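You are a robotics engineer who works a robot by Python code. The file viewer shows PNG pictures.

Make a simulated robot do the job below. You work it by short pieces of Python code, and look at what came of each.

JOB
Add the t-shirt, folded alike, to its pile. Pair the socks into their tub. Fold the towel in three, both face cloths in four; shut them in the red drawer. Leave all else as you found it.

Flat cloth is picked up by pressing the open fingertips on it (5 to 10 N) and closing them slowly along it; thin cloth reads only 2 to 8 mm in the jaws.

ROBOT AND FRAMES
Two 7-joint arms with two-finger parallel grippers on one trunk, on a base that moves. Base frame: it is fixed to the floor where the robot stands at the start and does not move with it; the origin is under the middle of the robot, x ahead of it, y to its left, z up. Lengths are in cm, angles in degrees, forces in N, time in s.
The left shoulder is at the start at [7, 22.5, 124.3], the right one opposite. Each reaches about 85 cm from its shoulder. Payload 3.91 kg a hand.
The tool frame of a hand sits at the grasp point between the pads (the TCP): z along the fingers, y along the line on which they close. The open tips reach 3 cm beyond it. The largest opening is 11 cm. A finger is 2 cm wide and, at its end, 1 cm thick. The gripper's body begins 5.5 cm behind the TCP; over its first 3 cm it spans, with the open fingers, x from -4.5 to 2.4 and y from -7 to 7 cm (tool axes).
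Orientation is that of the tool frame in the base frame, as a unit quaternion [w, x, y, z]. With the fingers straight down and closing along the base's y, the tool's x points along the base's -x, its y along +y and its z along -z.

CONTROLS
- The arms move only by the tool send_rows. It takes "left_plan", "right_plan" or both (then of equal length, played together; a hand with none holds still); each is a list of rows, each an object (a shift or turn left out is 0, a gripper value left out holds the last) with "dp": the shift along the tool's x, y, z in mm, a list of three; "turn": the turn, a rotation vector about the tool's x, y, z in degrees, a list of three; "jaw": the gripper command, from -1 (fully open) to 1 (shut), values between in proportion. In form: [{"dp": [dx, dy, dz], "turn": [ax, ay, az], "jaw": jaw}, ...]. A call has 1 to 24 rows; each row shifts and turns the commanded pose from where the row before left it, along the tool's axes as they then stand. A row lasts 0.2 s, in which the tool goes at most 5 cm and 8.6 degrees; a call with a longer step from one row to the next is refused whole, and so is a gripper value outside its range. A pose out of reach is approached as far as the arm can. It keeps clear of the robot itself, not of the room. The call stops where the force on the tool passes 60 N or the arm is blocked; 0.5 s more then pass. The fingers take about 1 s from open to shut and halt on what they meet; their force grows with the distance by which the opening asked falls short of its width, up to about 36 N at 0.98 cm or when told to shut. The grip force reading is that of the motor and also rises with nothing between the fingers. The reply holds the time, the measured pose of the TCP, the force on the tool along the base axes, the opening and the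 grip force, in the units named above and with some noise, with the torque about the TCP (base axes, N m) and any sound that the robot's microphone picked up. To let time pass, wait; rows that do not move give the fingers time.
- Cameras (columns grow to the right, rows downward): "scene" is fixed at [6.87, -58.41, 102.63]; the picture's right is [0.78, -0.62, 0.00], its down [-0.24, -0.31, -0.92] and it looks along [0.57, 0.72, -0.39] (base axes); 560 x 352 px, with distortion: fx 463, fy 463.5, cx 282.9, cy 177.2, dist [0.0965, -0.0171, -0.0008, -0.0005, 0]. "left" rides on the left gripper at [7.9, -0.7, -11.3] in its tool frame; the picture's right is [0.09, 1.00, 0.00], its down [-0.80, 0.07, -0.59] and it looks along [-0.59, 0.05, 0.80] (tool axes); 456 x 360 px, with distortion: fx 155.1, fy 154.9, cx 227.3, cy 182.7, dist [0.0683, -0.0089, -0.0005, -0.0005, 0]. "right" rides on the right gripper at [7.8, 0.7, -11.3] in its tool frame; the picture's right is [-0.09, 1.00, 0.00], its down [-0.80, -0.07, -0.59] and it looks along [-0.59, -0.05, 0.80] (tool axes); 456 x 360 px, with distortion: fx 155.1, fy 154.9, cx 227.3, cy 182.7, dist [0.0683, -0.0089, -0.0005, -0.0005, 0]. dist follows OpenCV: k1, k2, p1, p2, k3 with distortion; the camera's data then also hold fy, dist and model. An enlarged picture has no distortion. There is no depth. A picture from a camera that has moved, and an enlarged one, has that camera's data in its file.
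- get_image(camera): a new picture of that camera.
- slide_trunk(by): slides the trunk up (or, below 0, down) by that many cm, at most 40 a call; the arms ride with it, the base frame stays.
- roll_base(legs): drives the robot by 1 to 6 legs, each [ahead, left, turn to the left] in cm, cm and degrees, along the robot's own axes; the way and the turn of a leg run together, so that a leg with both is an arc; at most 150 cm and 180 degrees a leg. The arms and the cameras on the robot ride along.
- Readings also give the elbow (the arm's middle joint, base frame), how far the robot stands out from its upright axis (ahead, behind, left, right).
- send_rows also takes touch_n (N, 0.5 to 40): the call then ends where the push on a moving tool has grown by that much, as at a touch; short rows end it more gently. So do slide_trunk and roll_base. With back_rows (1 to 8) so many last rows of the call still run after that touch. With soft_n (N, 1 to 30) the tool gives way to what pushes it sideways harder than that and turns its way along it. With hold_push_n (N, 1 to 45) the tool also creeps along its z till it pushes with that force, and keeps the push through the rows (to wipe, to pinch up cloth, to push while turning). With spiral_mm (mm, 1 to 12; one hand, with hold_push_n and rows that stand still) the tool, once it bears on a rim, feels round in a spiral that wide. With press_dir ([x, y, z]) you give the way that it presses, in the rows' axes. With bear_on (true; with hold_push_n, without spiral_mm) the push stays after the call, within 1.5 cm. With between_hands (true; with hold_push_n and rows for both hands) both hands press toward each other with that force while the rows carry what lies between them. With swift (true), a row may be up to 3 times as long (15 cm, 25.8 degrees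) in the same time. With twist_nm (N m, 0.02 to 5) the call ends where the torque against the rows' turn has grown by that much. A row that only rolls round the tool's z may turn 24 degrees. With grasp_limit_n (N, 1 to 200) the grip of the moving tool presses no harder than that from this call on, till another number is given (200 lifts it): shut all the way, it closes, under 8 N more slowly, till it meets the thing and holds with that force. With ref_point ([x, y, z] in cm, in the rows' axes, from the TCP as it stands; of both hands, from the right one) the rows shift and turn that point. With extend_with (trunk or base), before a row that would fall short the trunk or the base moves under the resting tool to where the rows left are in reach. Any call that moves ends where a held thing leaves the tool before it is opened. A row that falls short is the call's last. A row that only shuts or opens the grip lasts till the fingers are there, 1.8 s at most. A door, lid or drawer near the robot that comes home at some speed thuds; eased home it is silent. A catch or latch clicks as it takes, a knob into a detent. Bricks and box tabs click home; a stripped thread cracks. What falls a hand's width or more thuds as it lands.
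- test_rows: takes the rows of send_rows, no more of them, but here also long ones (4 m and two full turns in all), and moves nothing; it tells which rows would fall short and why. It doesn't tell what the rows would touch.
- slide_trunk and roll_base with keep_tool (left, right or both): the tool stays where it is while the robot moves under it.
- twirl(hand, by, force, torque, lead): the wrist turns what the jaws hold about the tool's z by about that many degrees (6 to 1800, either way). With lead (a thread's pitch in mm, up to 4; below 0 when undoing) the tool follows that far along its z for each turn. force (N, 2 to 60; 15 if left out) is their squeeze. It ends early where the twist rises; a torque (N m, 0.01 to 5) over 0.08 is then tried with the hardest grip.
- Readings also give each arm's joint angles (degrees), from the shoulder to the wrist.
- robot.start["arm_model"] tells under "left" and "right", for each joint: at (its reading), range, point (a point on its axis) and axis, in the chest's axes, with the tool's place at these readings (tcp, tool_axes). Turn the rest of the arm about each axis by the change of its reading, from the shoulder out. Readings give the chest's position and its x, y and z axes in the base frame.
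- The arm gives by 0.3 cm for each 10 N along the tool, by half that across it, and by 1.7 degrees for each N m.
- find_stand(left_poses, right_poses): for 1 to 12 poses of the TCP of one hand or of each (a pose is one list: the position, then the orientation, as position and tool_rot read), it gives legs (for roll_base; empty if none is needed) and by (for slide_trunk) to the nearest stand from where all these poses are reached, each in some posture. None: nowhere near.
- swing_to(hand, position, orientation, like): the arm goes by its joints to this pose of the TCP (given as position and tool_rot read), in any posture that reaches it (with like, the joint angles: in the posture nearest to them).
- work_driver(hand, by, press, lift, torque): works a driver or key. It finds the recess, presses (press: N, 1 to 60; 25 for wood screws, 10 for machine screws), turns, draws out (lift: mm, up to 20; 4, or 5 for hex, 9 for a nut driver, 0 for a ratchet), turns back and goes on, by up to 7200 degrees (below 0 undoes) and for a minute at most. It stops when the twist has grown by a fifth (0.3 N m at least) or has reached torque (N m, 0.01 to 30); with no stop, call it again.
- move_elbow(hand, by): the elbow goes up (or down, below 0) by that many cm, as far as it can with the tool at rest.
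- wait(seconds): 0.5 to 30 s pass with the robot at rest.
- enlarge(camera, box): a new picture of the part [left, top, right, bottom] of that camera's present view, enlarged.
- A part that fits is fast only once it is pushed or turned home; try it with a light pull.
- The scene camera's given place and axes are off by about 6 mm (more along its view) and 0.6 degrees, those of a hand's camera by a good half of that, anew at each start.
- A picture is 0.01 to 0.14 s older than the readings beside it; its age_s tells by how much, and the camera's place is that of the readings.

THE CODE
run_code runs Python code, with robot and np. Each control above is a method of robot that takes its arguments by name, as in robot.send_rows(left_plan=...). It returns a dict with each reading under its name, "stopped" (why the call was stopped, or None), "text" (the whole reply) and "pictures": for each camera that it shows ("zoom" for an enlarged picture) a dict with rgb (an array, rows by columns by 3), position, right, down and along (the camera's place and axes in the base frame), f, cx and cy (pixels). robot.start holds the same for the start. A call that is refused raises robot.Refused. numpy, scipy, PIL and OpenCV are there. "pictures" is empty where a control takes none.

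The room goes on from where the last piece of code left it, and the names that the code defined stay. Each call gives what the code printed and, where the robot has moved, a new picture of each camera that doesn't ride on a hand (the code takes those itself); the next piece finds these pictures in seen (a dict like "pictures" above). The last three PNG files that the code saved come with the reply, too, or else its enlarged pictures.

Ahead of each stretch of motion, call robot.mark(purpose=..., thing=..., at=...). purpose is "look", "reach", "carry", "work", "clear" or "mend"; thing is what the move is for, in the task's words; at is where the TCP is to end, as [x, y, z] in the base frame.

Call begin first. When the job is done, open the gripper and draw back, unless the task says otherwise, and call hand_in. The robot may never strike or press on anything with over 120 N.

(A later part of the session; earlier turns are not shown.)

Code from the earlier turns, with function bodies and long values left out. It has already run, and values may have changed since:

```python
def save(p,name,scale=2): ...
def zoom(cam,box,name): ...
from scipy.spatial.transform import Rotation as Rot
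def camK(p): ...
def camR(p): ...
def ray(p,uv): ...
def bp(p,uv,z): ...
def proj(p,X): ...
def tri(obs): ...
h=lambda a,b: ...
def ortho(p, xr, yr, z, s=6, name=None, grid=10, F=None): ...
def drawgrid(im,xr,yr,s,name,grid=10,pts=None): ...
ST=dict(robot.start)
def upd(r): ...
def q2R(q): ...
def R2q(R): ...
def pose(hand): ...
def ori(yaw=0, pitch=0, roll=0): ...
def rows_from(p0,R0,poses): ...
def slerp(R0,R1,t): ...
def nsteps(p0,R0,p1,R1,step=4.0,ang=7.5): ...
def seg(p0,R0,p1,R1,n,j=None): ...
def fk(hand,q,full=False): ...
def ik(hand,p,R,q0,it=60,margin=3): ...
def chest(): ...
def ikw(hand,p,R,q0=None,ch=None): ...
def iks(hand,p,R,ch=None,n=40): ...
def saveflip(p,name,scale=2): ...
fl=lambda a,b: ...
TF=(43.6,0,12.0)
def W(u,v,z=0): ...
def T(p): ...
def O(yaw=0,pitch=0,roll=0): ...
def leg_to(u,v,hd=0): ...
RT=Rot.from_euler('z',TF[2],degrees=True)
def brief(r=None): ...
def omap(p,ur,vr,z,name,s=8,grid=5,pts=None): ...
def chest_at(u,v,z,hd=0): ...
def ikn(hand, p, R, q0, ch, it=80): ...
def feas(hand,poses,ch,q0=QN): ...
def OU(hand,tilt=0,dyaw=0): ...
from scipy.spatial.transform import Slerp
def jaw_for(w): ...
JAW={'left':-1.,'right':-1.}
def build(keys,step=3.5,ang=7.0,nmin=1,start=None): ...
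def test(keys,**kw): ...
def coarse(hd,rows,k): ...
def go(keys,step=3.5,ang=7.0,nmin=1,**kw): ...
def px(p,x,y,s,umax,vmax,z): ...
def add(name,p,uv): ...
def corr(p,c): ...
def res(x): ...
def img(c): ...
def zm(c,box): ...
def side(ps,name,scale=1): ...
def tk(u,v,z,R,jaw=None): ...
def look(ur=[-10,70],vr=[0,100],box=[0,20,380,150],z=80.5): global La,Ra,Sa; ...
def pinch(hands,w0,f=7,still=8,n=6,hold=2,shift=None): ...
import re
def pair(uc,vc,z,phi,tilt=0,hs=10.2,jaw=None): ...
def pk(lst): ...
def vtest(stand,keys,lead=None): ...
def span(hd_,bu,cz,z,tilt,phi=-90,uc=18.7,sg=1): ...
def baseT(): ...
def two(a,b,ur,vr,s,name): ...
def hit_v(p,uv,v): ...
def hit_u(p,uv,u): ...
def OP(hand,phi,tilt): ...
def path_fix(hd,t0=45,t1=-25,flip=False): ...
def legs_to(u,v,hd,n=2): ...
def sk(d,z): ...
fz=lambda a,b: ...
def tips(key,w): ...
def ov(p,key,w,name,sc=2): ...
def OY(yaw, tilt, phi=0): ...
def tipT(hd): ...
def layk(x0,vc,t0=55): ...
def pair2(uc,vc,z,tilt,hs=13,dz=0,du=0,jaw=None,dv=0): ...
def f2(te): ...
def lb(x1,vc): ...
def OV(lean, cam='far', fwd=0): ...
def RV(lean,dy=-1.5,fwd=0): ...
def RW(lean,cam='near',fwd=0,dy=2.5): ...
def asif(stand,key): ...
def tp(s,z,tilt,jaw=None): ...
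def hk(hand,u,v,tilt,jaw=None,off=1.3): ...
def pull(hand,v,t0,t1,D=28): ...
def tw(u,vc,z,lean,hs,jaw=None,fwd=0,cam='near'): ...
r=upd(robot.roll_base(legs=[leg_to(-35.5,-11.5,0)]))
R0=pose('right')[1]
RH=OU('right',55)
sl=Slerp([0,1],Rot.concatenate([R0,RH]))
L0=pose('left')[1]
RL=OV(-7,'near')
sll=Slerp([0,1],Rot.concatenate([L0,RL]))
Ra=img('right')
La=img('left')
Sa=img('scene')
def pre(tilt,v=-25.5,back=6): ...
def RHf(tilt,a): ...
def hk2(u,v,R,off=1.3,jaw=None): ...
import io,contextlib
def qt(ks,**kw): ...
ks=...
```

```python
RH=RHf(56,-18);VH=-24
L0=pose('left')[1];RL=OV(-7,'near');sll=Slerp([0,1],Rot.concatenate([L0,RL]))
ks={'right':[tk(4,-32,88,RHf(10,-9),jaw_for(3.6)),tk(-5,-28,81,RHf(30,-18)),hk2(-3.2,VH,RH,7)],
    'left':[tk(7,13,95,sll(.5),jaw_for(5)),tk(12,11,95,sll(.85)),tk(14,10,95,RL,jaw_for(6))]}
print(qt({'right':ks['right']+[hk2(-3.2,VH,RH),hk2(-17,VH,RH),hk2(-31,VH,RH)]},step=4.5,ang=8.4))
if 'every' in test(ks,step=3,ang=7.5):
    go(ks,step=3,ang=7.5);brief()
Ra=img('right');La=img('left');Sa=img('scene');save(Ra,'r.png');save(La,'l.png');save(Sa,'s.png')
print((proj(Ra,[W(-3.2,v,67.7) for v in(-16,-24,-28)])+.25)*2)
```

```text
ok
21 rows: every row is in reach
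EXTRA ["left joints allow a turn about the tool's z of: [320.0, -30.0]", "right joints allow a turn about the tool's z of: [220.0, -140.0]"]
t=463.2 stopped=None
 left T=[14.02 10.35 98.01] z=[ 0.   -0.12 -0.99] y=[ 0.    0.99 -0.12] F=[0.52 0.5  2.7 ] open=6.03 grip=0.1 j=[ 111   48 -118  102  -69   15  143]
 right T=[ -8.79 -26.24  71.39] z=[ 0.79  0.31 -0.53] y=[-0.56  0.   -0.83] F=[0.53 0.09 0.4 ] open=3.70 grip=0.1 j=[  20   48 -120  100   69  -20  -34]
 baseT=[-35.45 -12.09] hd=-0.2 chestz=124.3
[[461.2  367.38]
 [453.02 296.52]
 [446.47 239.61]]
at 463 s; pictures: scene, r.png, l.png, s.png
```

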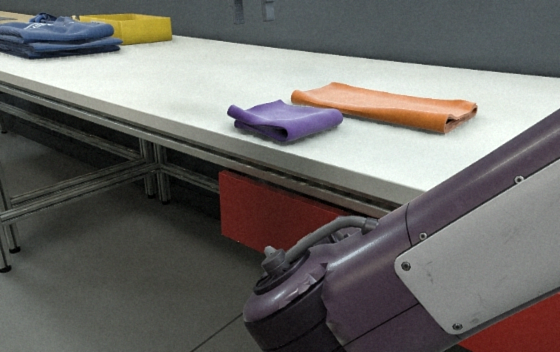

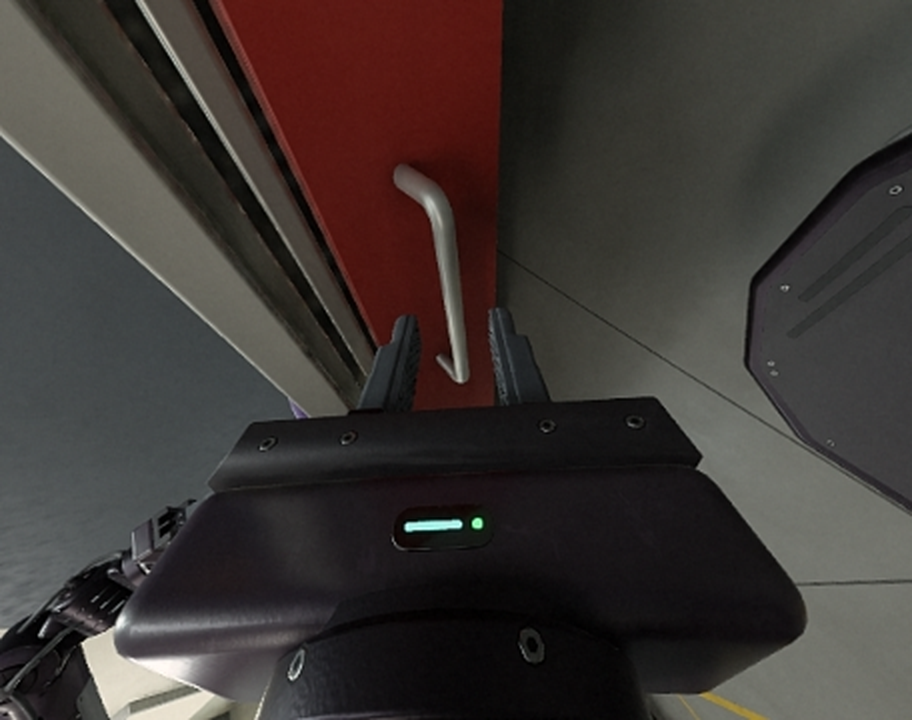

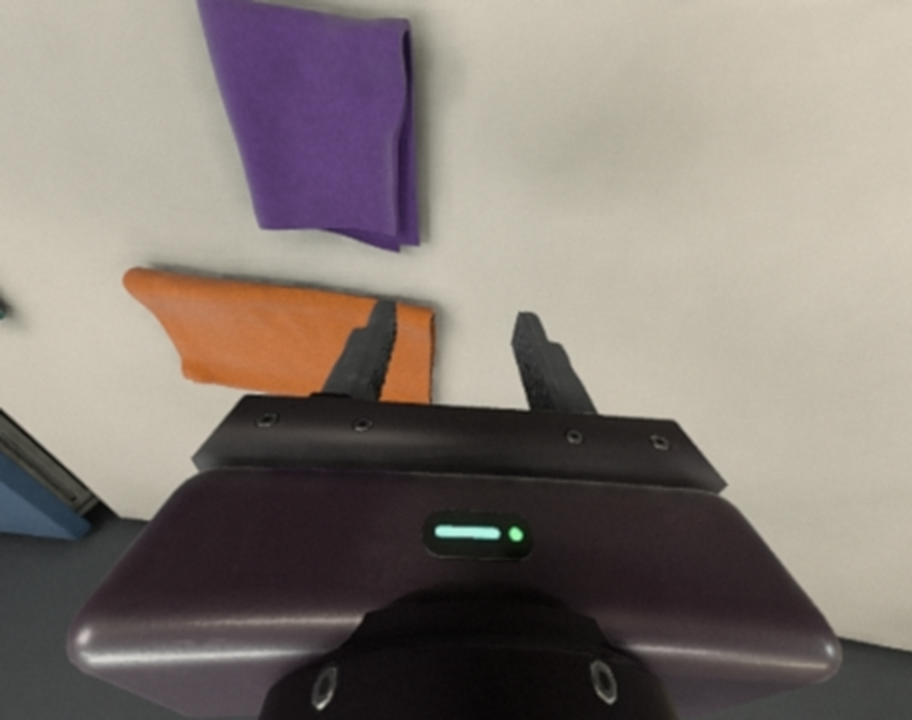

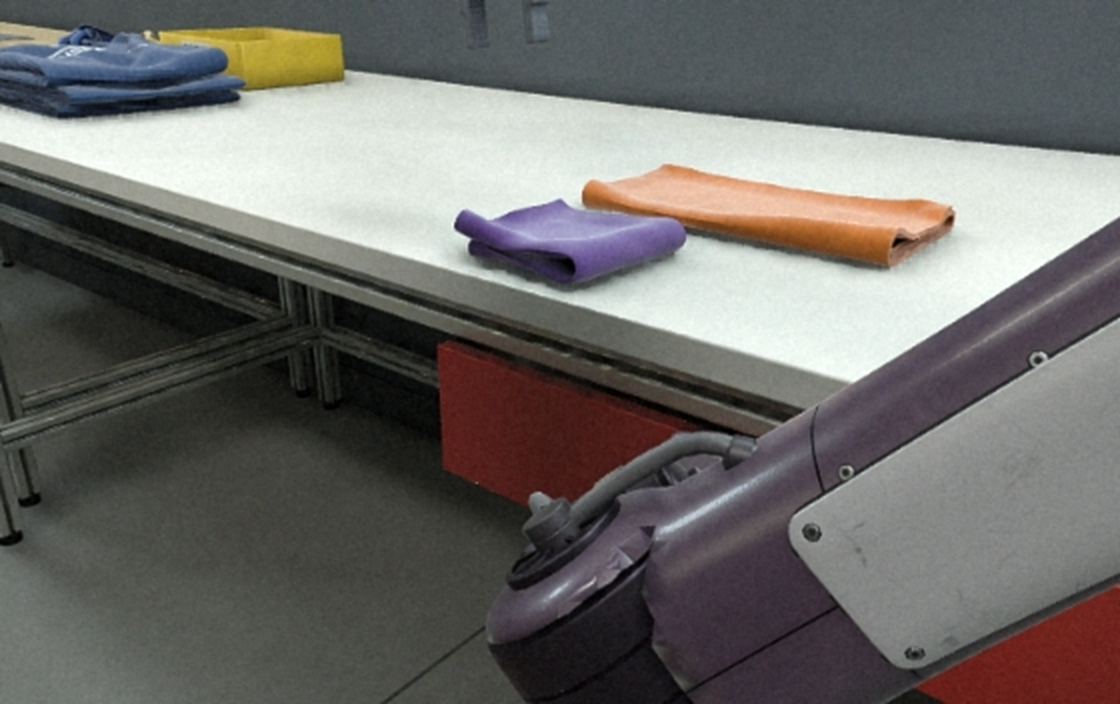

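```python
print({k:T(v) for k,v in ST.items() if 'elbow' in k and len(v)==3})
r=go({'right':[hk2(-3.2,VH,RH,1.2)]},step=1.5,touch_n=10);brief()
zr=zm('right',[150,70,310,220]);save(zr,'q.png')
if not r['stopped']:
    r=upd(robot.send_rows(right_plan=[{'jaw':1.0}]));JAW['right']=1.;brief()
save(zm('right',[150,70,310,220]),'r.png')
```

```text
{'left_elbow': array([ -7.74,  31.91, 131.1 ]), 'right_elbow': array([-22.06, -55.22, 103.7 ])}
EXTRA ["right joints allow a turn about the tool's z of: [270.0, -150.0]"]
t=466.0 stopped=None
 left T=[13.99 10.38 98.01] z=[-0.   -0.12 -0.99] y=[ 0.    0.99 -0.12] F=[0.77 0.25 2.3 ] open=6.03 grip=0.0 j=[ 111   48 -118  102  -69   16  143]
 right T=[ -4.12 -24.42  68.38] z=[ 0.79  0.31 -0.53] y=[-0.56  0.   -0.83] F=[-0.39  2.02 -0.3 ] open=3.70 grip=0.1 j=[  22   42 -116   91   61  -22  -28]
 baseT=[-35.45 -12.09] hd=-0.2 chestz=124.3
t=466.7 stopped=None
 left T=[13.99 10.38 98.02] z=[-0.   -0.12 -0.99] y=[ 0.    0.99 -0.12] F=[0.77 0.25 2.2 ] open=6.03 grip=0.0 j=[ 111   48 -118  102  -69   16  143]
 right T=[ -4.07 -24.37  68.46] z=[ 0.79  0.31 -0.54] y=[-0.56 -0.01 -0.83] F=[1.63 1.39 2.5 ] open=1.17 grip=36.4 j=[  22   42 -116   92   61  -23  -28]
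 baseT=[-35.45 -12.09] hd=-0.2 chestz=124.3
at 467 s; pictures: scene, q.png, r.png
```

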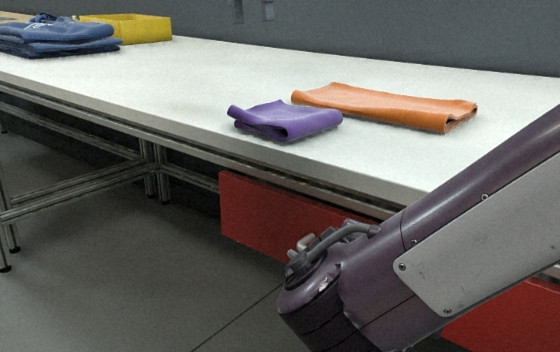

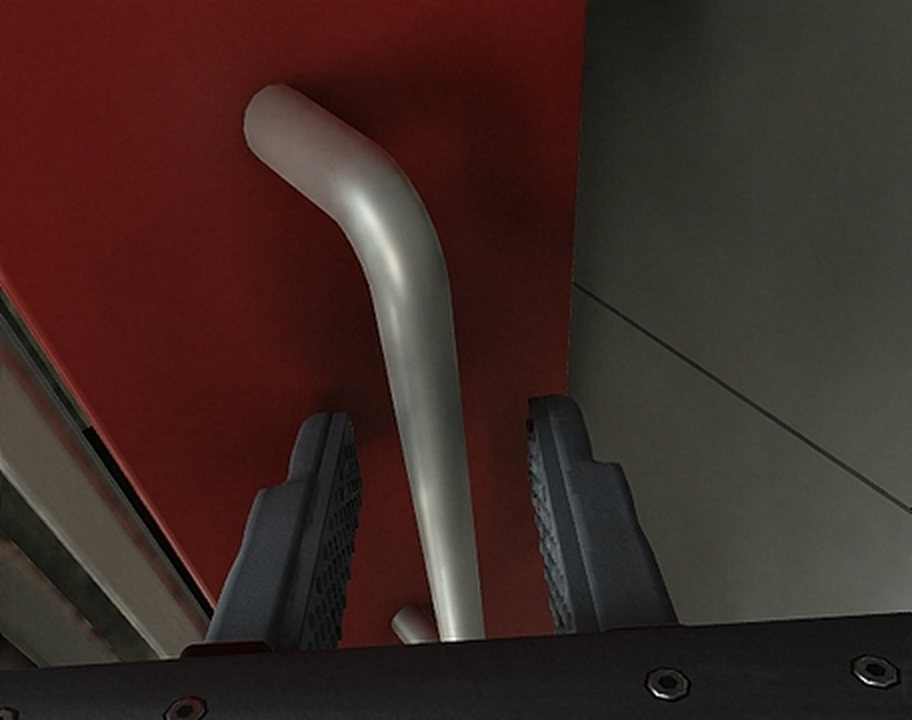

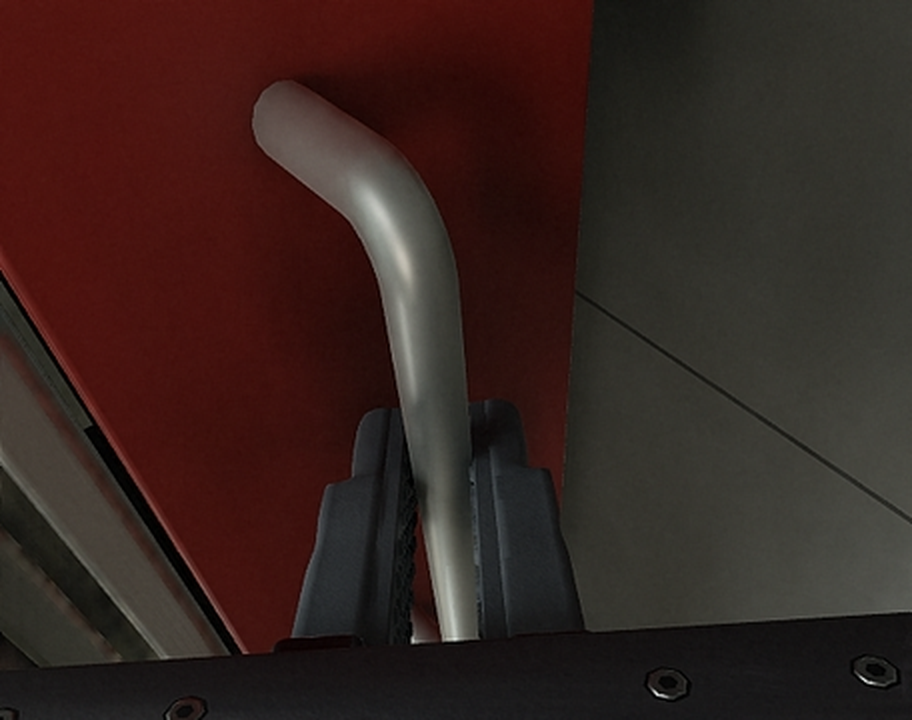

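```python
def lin(hand,d,steps):
    R=pose(hand)[1];e=R.inv().apply(RT.apply(np.array(d,float)/np.linalg.norm(d)))
    return [{'dp':[float(x) for x in e*s*10]} for s in steps]
DD=np.array([-1,-0.016,0])
robot.mark(purpose='work',thing='red drawer: pull open',at=list(pose('right')[0]+RT.apply(DD*28)))
r=upd(robot.send_rows(right_plan=lin('right',DD,[.3,.5,.8,1.2]+[1.6]*10+[1.2]),soft_n=10));print(r['text'][-700:]);brief()
print({k:T(v) for k,v in ST.items() if 'elbow' in k and len(v)==3})
Ra=img('right');La=img('left');Sa=img('scene');save(Ra,'r.png');save(La,'l.png')
```

```text
es: [111.2, 48.2, -118.5, 101.4, -69.4, 15.6, 142.9]
left_elbow: [29.5, 29.5, 131.1]
right_position: [25.45, -29.09, 68.45]
right_tool_rot: [-0.446, 0.725, -0.488, 0.19]
right_ft_force: [7.8, 1.8, 4.0]
right_moment: [-0.04, -0.39, -0.07]
right_opening: 1.17
right_grasp_force: 36.3
right_joint angles: [-2.9, 36.7, -118.9, 84.3, 84.5, -11.3, -39.7]
right_elbow: [24.1, -56.0, 99.3]
right joints allow a turn about the tool's z of: [220.0, -130.0]
trunk travel left (down, up): [-73.7, 20.3]
robot x, y, heading: [11.44, -19.2, 11.8]
stands out: [54.0, 26.0, 52.0, 47.0]
chest position: [11.92, -18.63, 124.26]
chest axes: [[0.9795, 0.2015, -0.0027], [-0.2015, 0.9795, -0.0002], [0.0026, 0.0008, 1.0]]
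t=470.2 stopped=None
 left T=[13.99 10.38 98.01] z=[-0.   -0.12 -0.99] y=[ 0.    0.99 -0.12] F=[0.31 0.04 2.6 ] open=6.03 grip=0.0 j=[ 111   48 -118  101  -69   16  143]
 right T=[-23.8  -24.68  68.45] z=[ 0.79  0.3  -0.53] y=[-0.55 -0.01 -0.83] F=[8.   0.14 4.  ] open=1.17 grip=36.3 j=[  -3   37 -119   84   84  -11  -40]
 baseT=[-35.45 -12.09] hd=-0.2 chestz=124.3
{'left_elbow': array([ -7.66,  31.79, 131.1 ]), 'right_elbow': array([-30.72, -50.72,  99.3 ])}
at 470 s; pictures: scene, r.png, l.png
```

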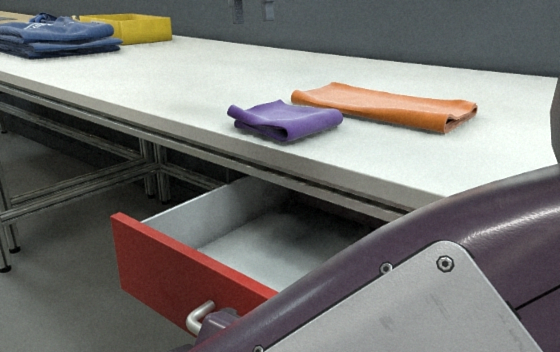

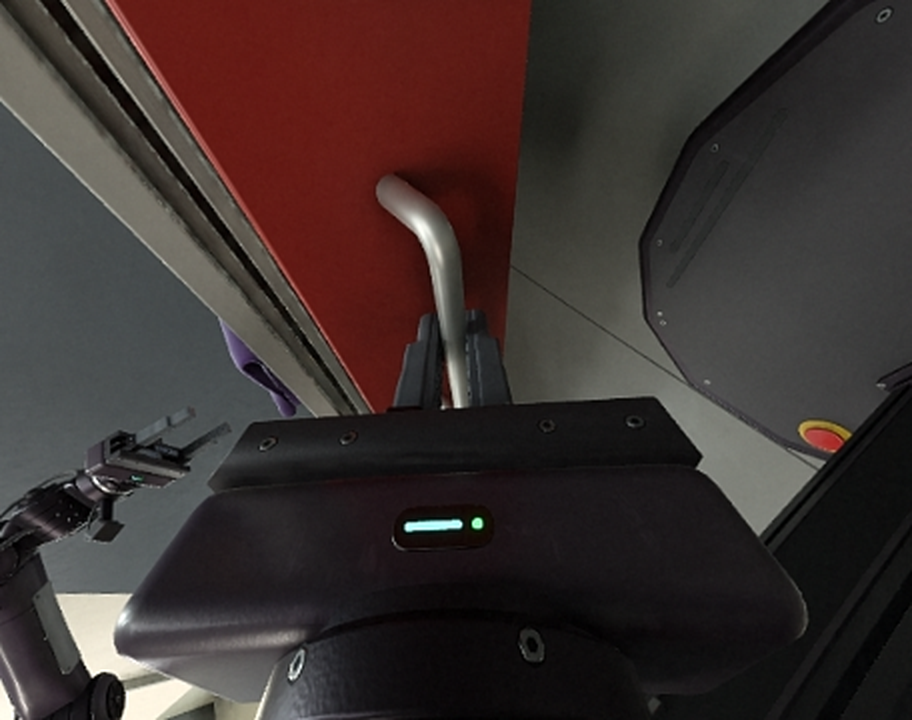

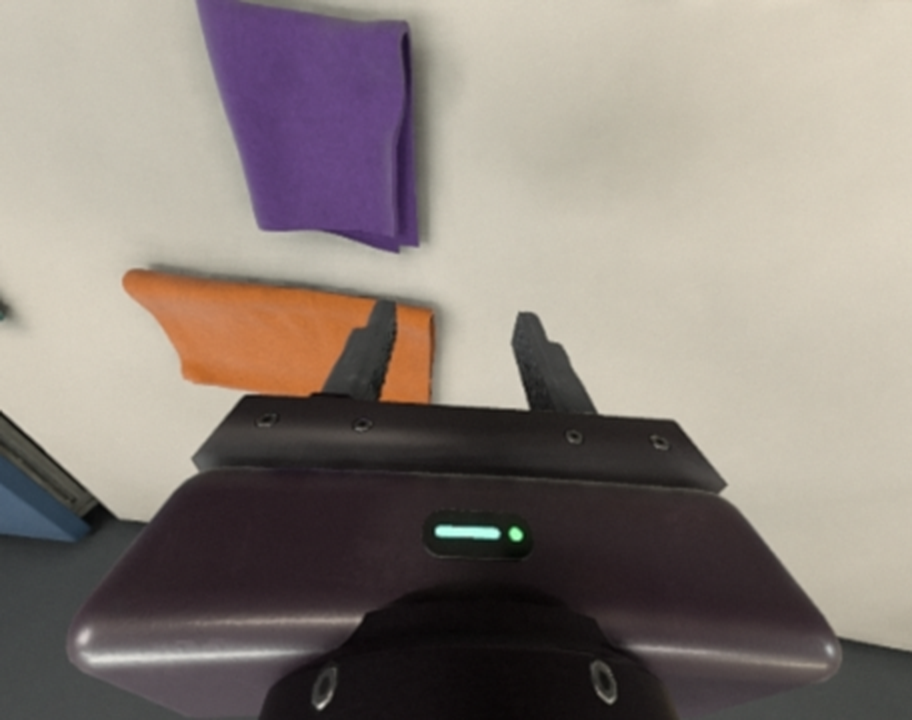

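```python
rows=lin('right',DD,[.5]*24)
t=robot.test_rows(right_plan=rows)['text'];print(t)
if 'every' in t:
    r=upd(robot.send_rows(right_plan=rows,touch_n=12));print(r['stopped']);brief()
print({k:T(v) for k,v in ST.items() if 'elbow' in k and len(v)==3})
Ra=img('right');Sa=img('scene');save(Ra,'r.png');save(Sa,'s.png')
```

```text
every row is in reach
None
t=475.5 stopped=None
 left T=[14.02 10.39 98.  ] z=[-0.   -0.12 -0.99] y=[ 0.    0.99 -0.12] F=[0.69 0.36 0.3 ] open=6.03 grip=0.0 j=[ 111   48 -118  101  -69   16  143]
 right T=[-35.91 -24.89  68.44] z=[ 0.79  0.31 -0.53] y=[-0.55 -0.01 -0.83] F=[ 8.16  1.33 -0.2 ] open=1.17 grip=36.1 j=[-42  32 -77  75  70  23 -47]
 baseT=[-35.45 -12.09] hd=-0.2 chestz=124.2
{'left_elbow': array([ -7.66,  31.79, 131.1 ]), 'right_elbow': array([-45.97, -48.4 , 104.4 ])}
at 475 s; pictures: scene, r.png, s.png
```

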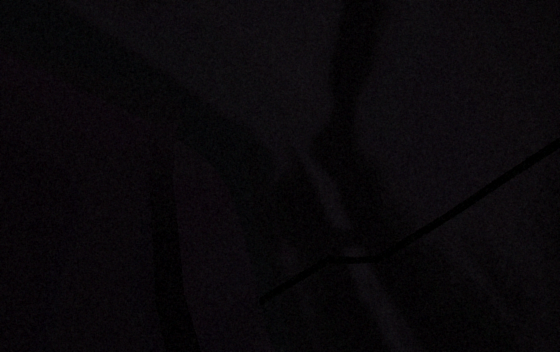

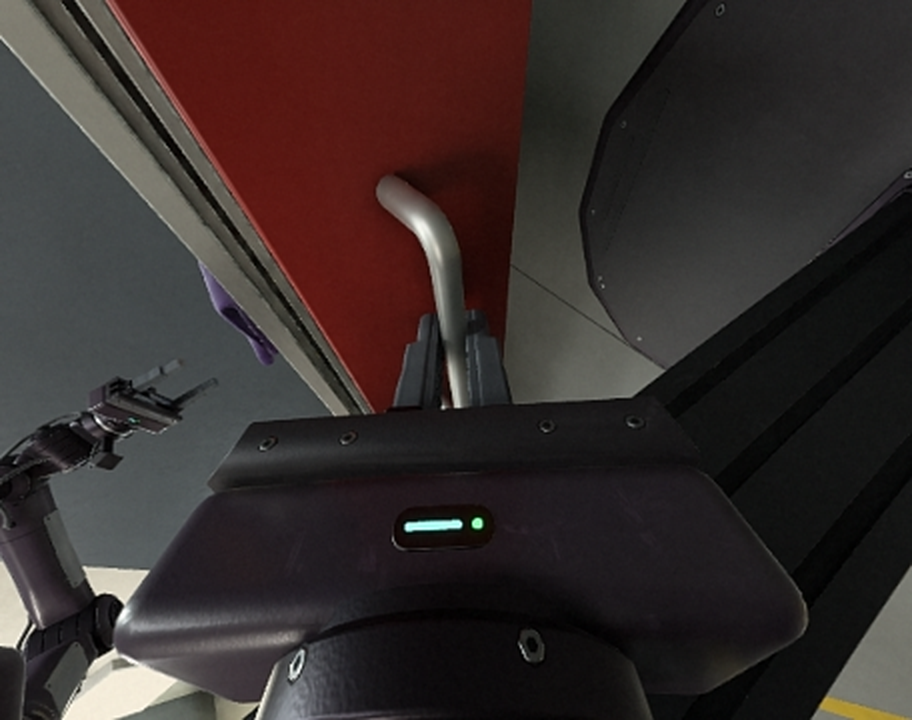

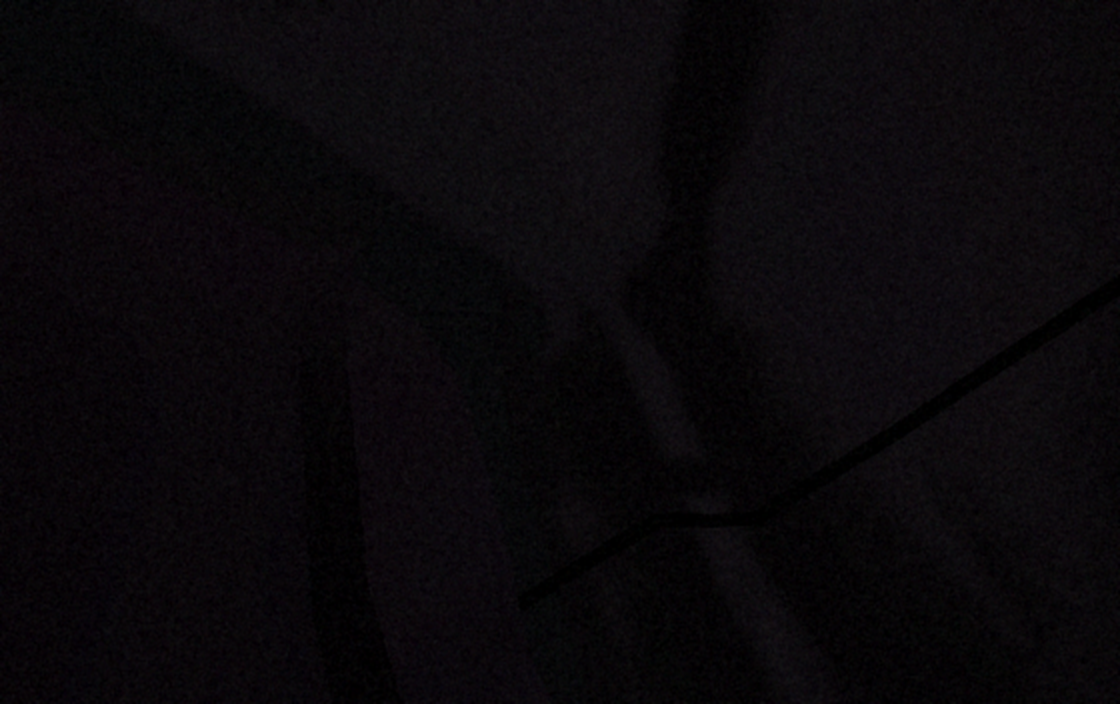

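```python
p,R=pose('right');t0=T(p);zd=RT.inv().apply(R.apply([0,0,1]))
def kb(b,dz=0,j=None): return (t0[0]-zd[0]*b,t0[1]-zd[1]*b,t0[2]-zd[2]*b+dz,R,j)
opts=[]
for mid in([tk(-33,-28,77,RHf(45,-18)),tk(-20,-28,80,RHf(30,-15)),tk(-8,-26,85,RHf(15,-8))],
           [tk(-33,-32,77,RHf(45,-22)),tk(-20,-33,79,RHf(32,-22)),tk(-8,-29,85,RHf(15,-12))],
           [tk(-33,-32,76,RHf(35,-22)),tk(-22,-33,76,RHf(15,-20)),tk(-8,-29,85,RHf(8,-12))]):
    ks={'right':[kb(3.2,0.3)]+mid};print(qt(ks,step=3,ang=7));opts.append(ks)
```

```text
right hand would fall short: row 11, 12, 13, 14 (row 11: joint 4 at its end (1 is at the shoulder); short by 2.2 cm and 3.0 degrees
right hand would fall short: row 13, 14, 15 (row 13: joint 4 at its end (1 is at the shoulder); short by 1.5 cm and 2.0 degrees
ok
at 475 s; pictures: scene
```

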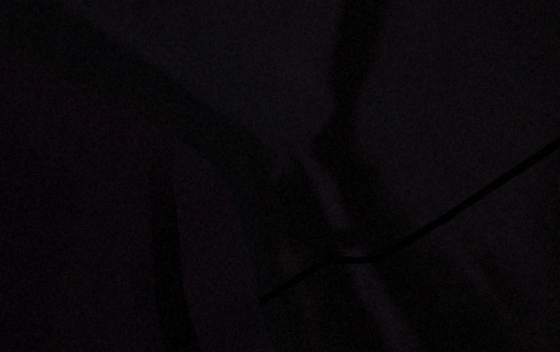

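```python
ks={'right':[kb(3.8,0.4)]+opts[2]['right'][1:]}
if qt(ks,step=3,ang=7)!='ok': ks=opts[2]
robot.mark(purpose='clear',thing='handle of the red drawer',at=list(W(*ks['right'][1][:3])))
r=upd(robot.send_rows(right_plan=[{'jaw':jaw_for(3.2)}]));JAW['right']=jaw_for(3.2)
robot.mark(purpose='reach',thing='right end of the folded towel',at=list(W(*tk(28.3,-21.5,80.5,OV(7,'near'))[:3])))
go(ks,step=2.6,ang=7);brief()
Ra=img('right');Sa=img('scene');save(Ra,'r.png');save(Sa,'s.png');omap(Ra,[-40,10],[-60,15],62,'b.png',s=12)
```

```text
EXTRA ["right joints allow a turn about the tool's z of: [120.0, -220.0]"]
t=480.9 stopped=None
 left T=[13.94 10.34 98.05] z=[-0.   -0.12 -0.99] y=[ 0.    0.99 -0.12] F=[ 1.08 -0.23  1.7 ] open=6.03 grip=0.0 j=[ 111   48 -118  102  -69   16  143]
 right T=[ -8.56 -29.83  87.63] z=[ 0.13  0.22 -0.97] y=[-0.99  0.   -0.13] F=[ 0.22  0.06 -1.4 ] open=3.17 grip=0.0 j=[ 10  68 -37 141 -74 -33  50]
 baseT=[-35.45 -12.09] hd=-0.2 chestz=124.2
at 481 s; pictures: scene, r.png, s.png, b.png
```

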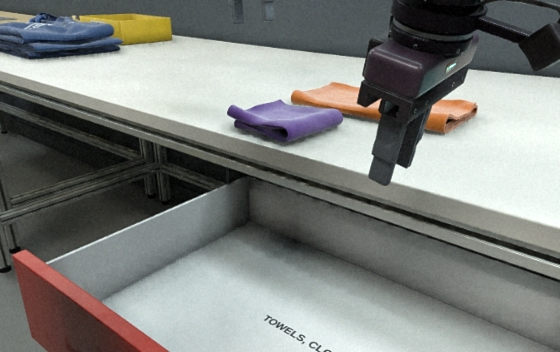

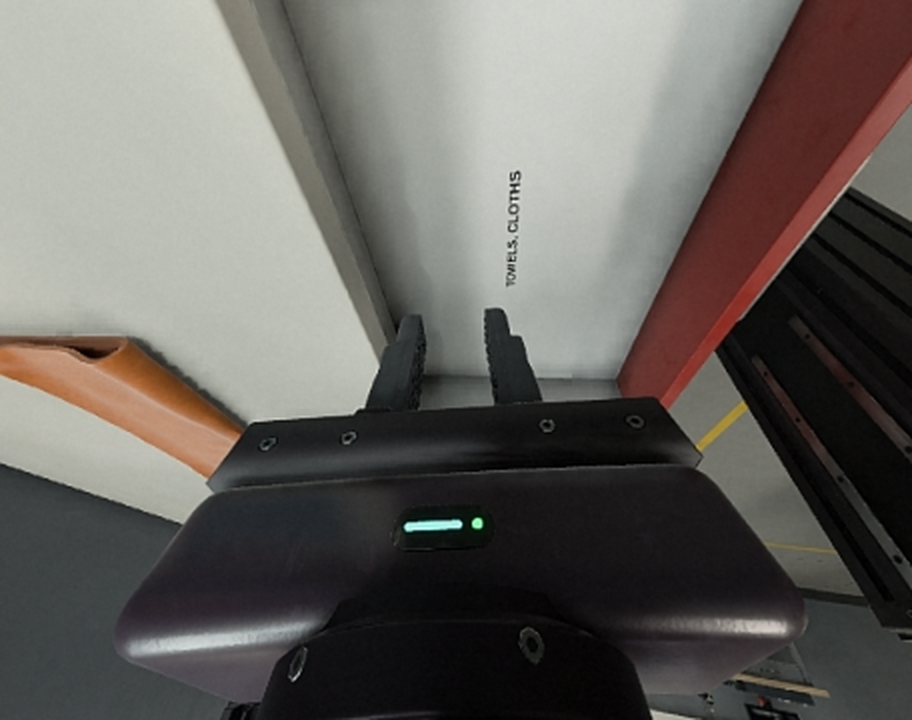

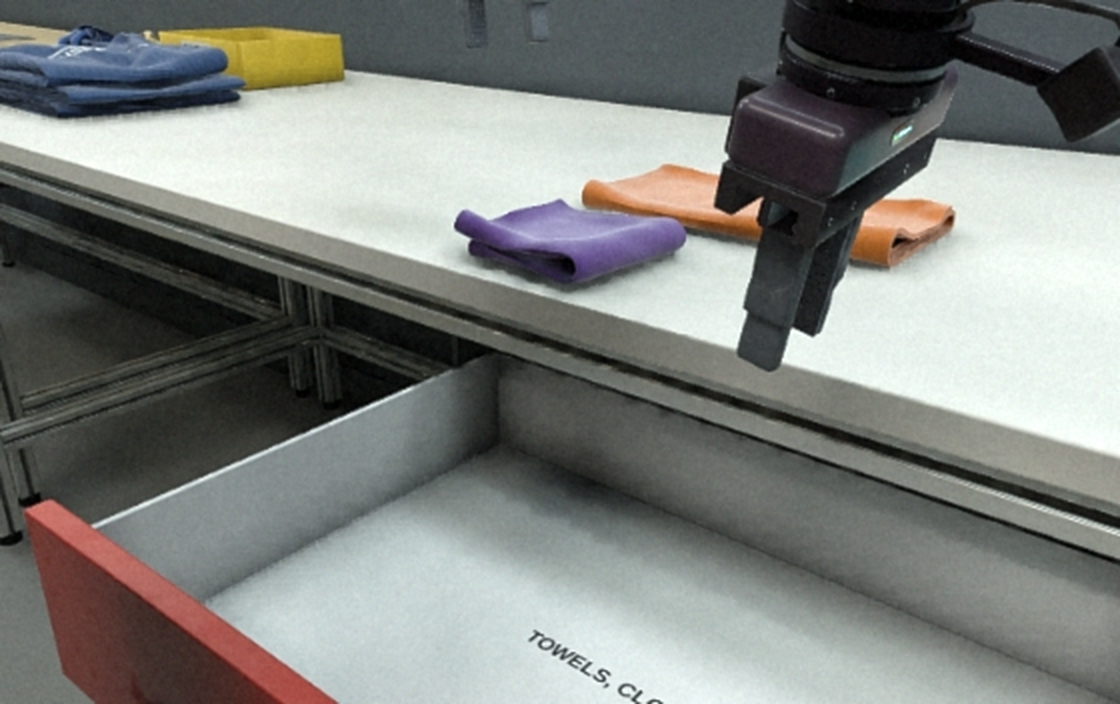

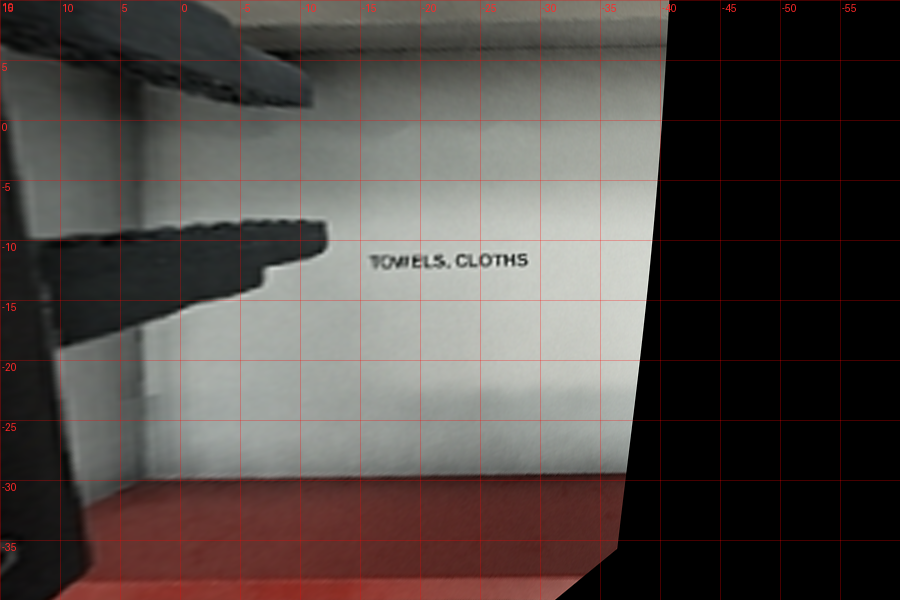

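```python
zs=zm('scene',[240,290,340,352]);zr=zm('right',[215,75,300,155]);save(zs,'s.png');save(zr,'r.png')
X,e=tri([(Sa,h(534,632)),(Ra,h(507,286))]);print('T',T(X),e)
print('back-left floor',T(bp(Sa,h(499,444),62)),'wall/floor',T(bp(Sa,h(206,603),62)))
print('rim',hit_v(Sa,h(93,526),3.3) if 'hit_v' in dir() else None, hit_v(Sa,h(490,354),3.6))
print('front top',hit_u(Sa,h(52,500),-30.1),hit_u(Sa,h(26,510),-31.8))
print('rail bottom',hit_u(Sa,h(700,418),0.8),hit_u(Sa,h(1100,556),1))
```

```text
T [-11.43 -15.52  61.46] [0.6, 0.3]
back-left floor [ 4.87  3.25 62.  ] wall/floor [-23.73   2.88  62.  ]
rim [-29.28   3.3   70.74] [ 4.43  3.6  70.87]
front top [-30.1    6.16  71.8 ] [-31.8    5.19  72.34]
rail bottom [  0.8  -19.83  73.78] [  1.   -43.53  73.69]
at 481 s; pictures: s.png, r.png
```

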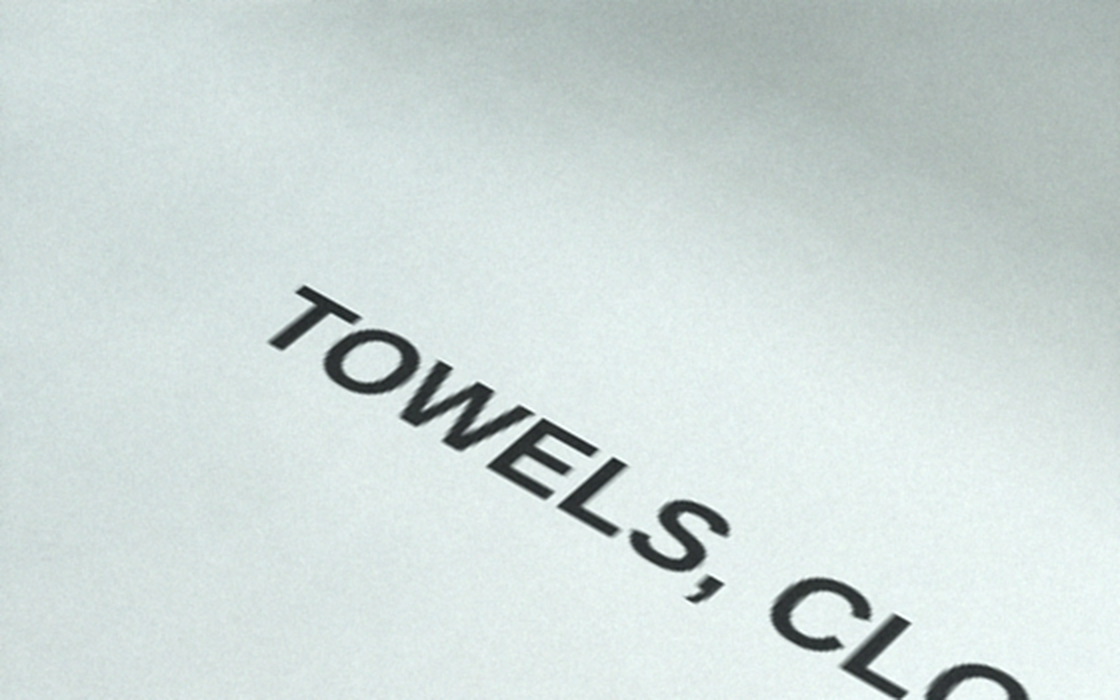

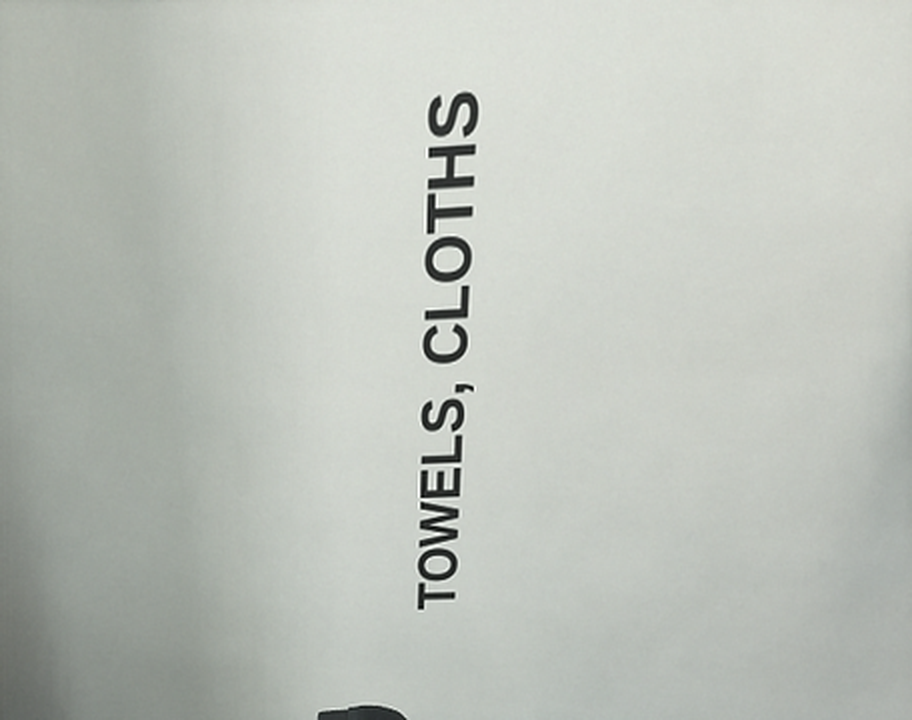

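```python
hov=tw(28.3,-8,86.5,10,13.2,jaw_for(6),fwd=3);dn=tw(28.3,-8,80.3,10,13.2,fwd=3)
R0=pose('right')[1];sl=Slerp([0,1],Rot.concatenate([R0,hov['right'][3]]))
ks={'right':[tk(4,-28,89.5,sl(.3),jaw_for(4)),tk(18,-24,89,sl(.7),jaw_for(5.5)),hov['right']],'left':[tk(18,9,93,OV(-8,'near')),tk(23,7,90,OV(-9,'near')),hov['left']]}
print(qt(ks,step=3,ang=8))
full={hd:ks[hd]+[dn[hd]]+[k[hd] for k in(tw(28.3,-8,89,14,10.8,fwd=3),tw(3,-12,89.5,14,10.8,fwd=8),tw(-10.5,-15,85,14,10.8,fwd=8),tw(-10.5,-16,70,14,10.8,fwd=10),tw(-7.5,-16,63.2,14,10.8,fwd=10))] for hd in ks}
print(qt(full,step=4.5,ang=8.4))
```

```text
ok
ok
at 481 s; pictures: scene
```

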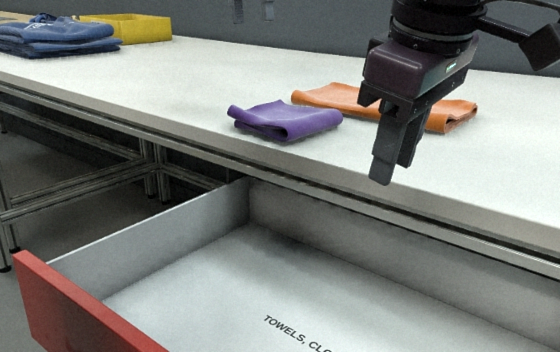

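```python
robot.mark(purpose='reach',thing='ends of the folded towel',at=list(W(*dn['right'][:3])))
go(ks,step=3,ang=8);brief()
La=img('left'); Ra=img('right');side([La,Ra],'a.png',1.4);save(zm('scene',[270,40,510,160]),'s.png')
two(ortho(La,[15,42],[-30,14],81,14,F=TF),ortho(Ra,[15,42],[-30,14],81,14,F=TF),[15,42],[-30,14],14,'b.png')
```

```text
EXTRA ["left joints allow a turn about the tool's z of: [320.0, -60.0]", "right joints allow a turn about the tool's z of: [60.0, -330.0]"]
t=485.2 stopped=None
 left T=[28.31  5.66 89.4 ] z=[ 0.05 -0.18 -0.98] y=[ 0.    0.98 -0.18] F=[1.24 0.55 1.  ] open=6.03 grip=0.0 j=[  94   22 -121   58  -57   24  133]
 right T=[ 28.13 -21.75  89.34] z=[ 0.05  0.16 -0.99] y=[0.   0.99 0.17] F=[ 0.67 -1.17 -0.6 ] open=6.07 grip=0.1 j=[ 83  13 -95  46 -73   6 124]
 baseT=[-35.45 -12.09] hd=-0.2 chestz=124.3
at 485 s; pictures: scene, a.png, s.png, b.png
```

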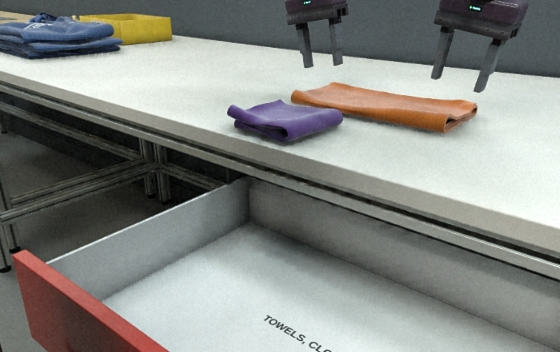

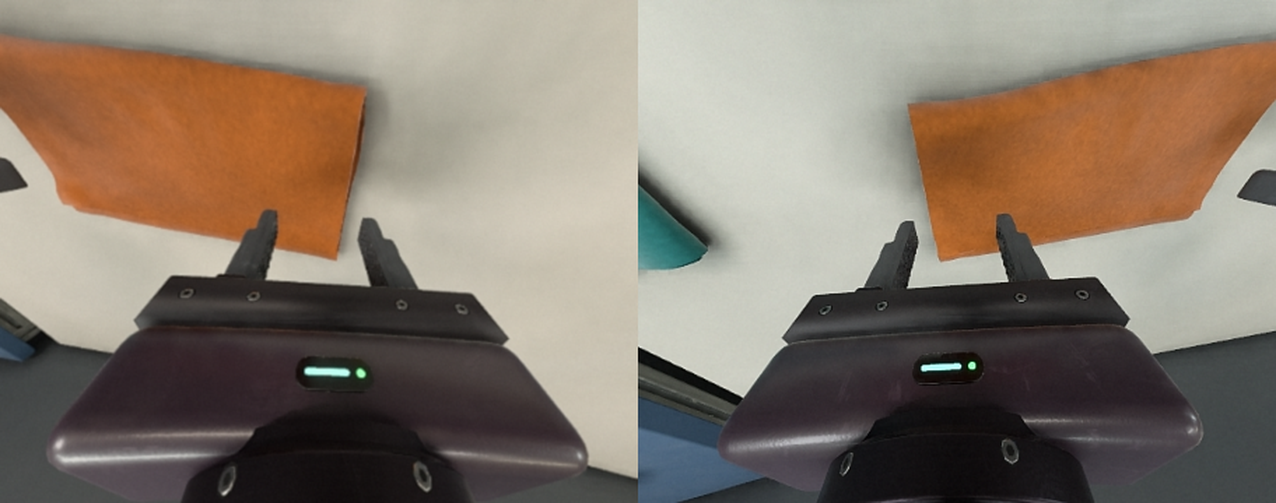

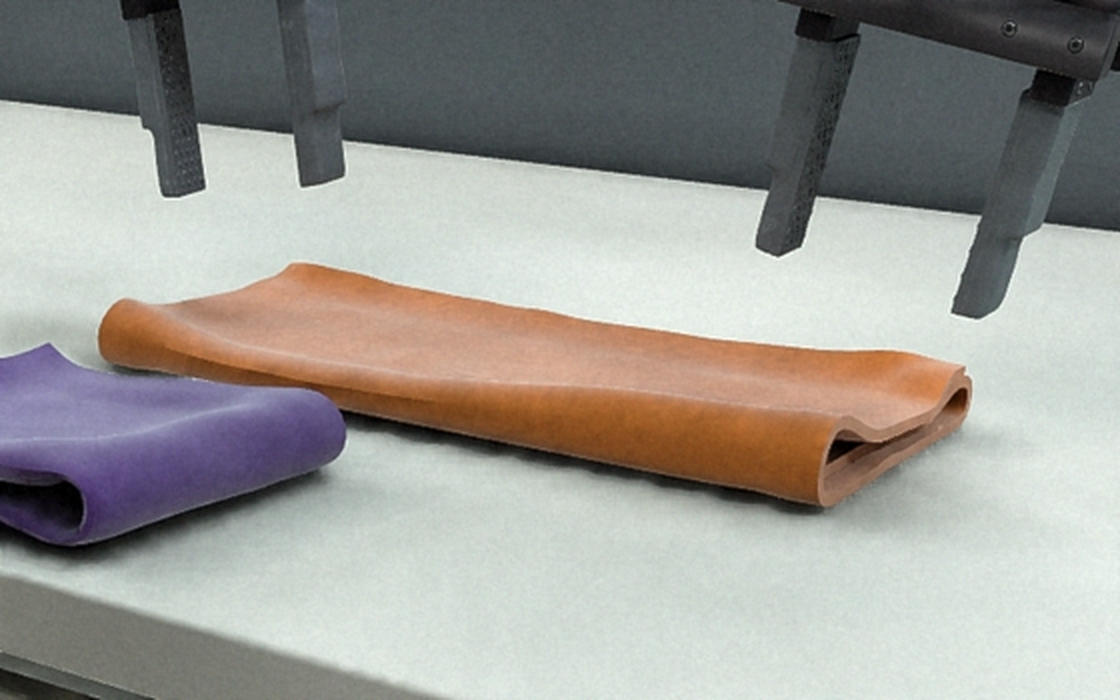

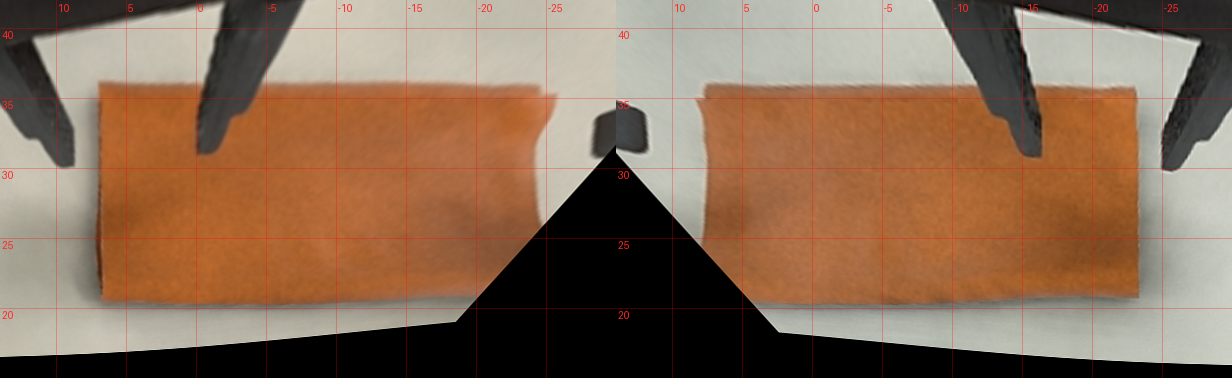

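```python
VT=-8.15
go(pk([tw(28.1,VT,81.1,10,13.1,fwd=3)]),step=1.5)
pinch(['left','right'],6.0,f=8,still=5,n=9,shift={'left':(0,-2.35),'right':(0,2.35)})
print(tipT('left'),tipT('right'))
zl=zm('left',[130,60,330,220]);zr=zm('right',[130,60,330,220]);side([zl,zr],'a.png',1.4);save(zm('scene',[280,50,500,160]),'s.png')
```

```text
EXTRA ["left joints allow a turn about the tool's z of: [320.0, -70.0]", "right joints allow a turn about the tool's z of: [70.0, -330.0]"]
[]
t=490.2 stopped=None
 left T=[28.08  3.16 83.78] z=[ 0.06 -0.17 -0.98] y=[-0.    0.99 -0.17] F=[0.5  3.78 7.2 ] open=1.01 grip=33.8 j=[  87   16 -120   51  -54   21  133]
 right T=[ 28.06 -19.38  83.7 ] z=[ 0.06  0.18 -0.98] y=[-0.    0.98  0.18] F=[-0.06 -3.67  6.6 ] open=1.17 grip=34.3 j=[ 77   6 -96  35 -67   6 120]
 baseT=[-35.45 -12.09] hd=-0.2 chestz=124.3
[28.26  2.65 80.83] [ 28.23 -18.83  80.75]
at 490 s; pictures: scene, a.png, s.png
```

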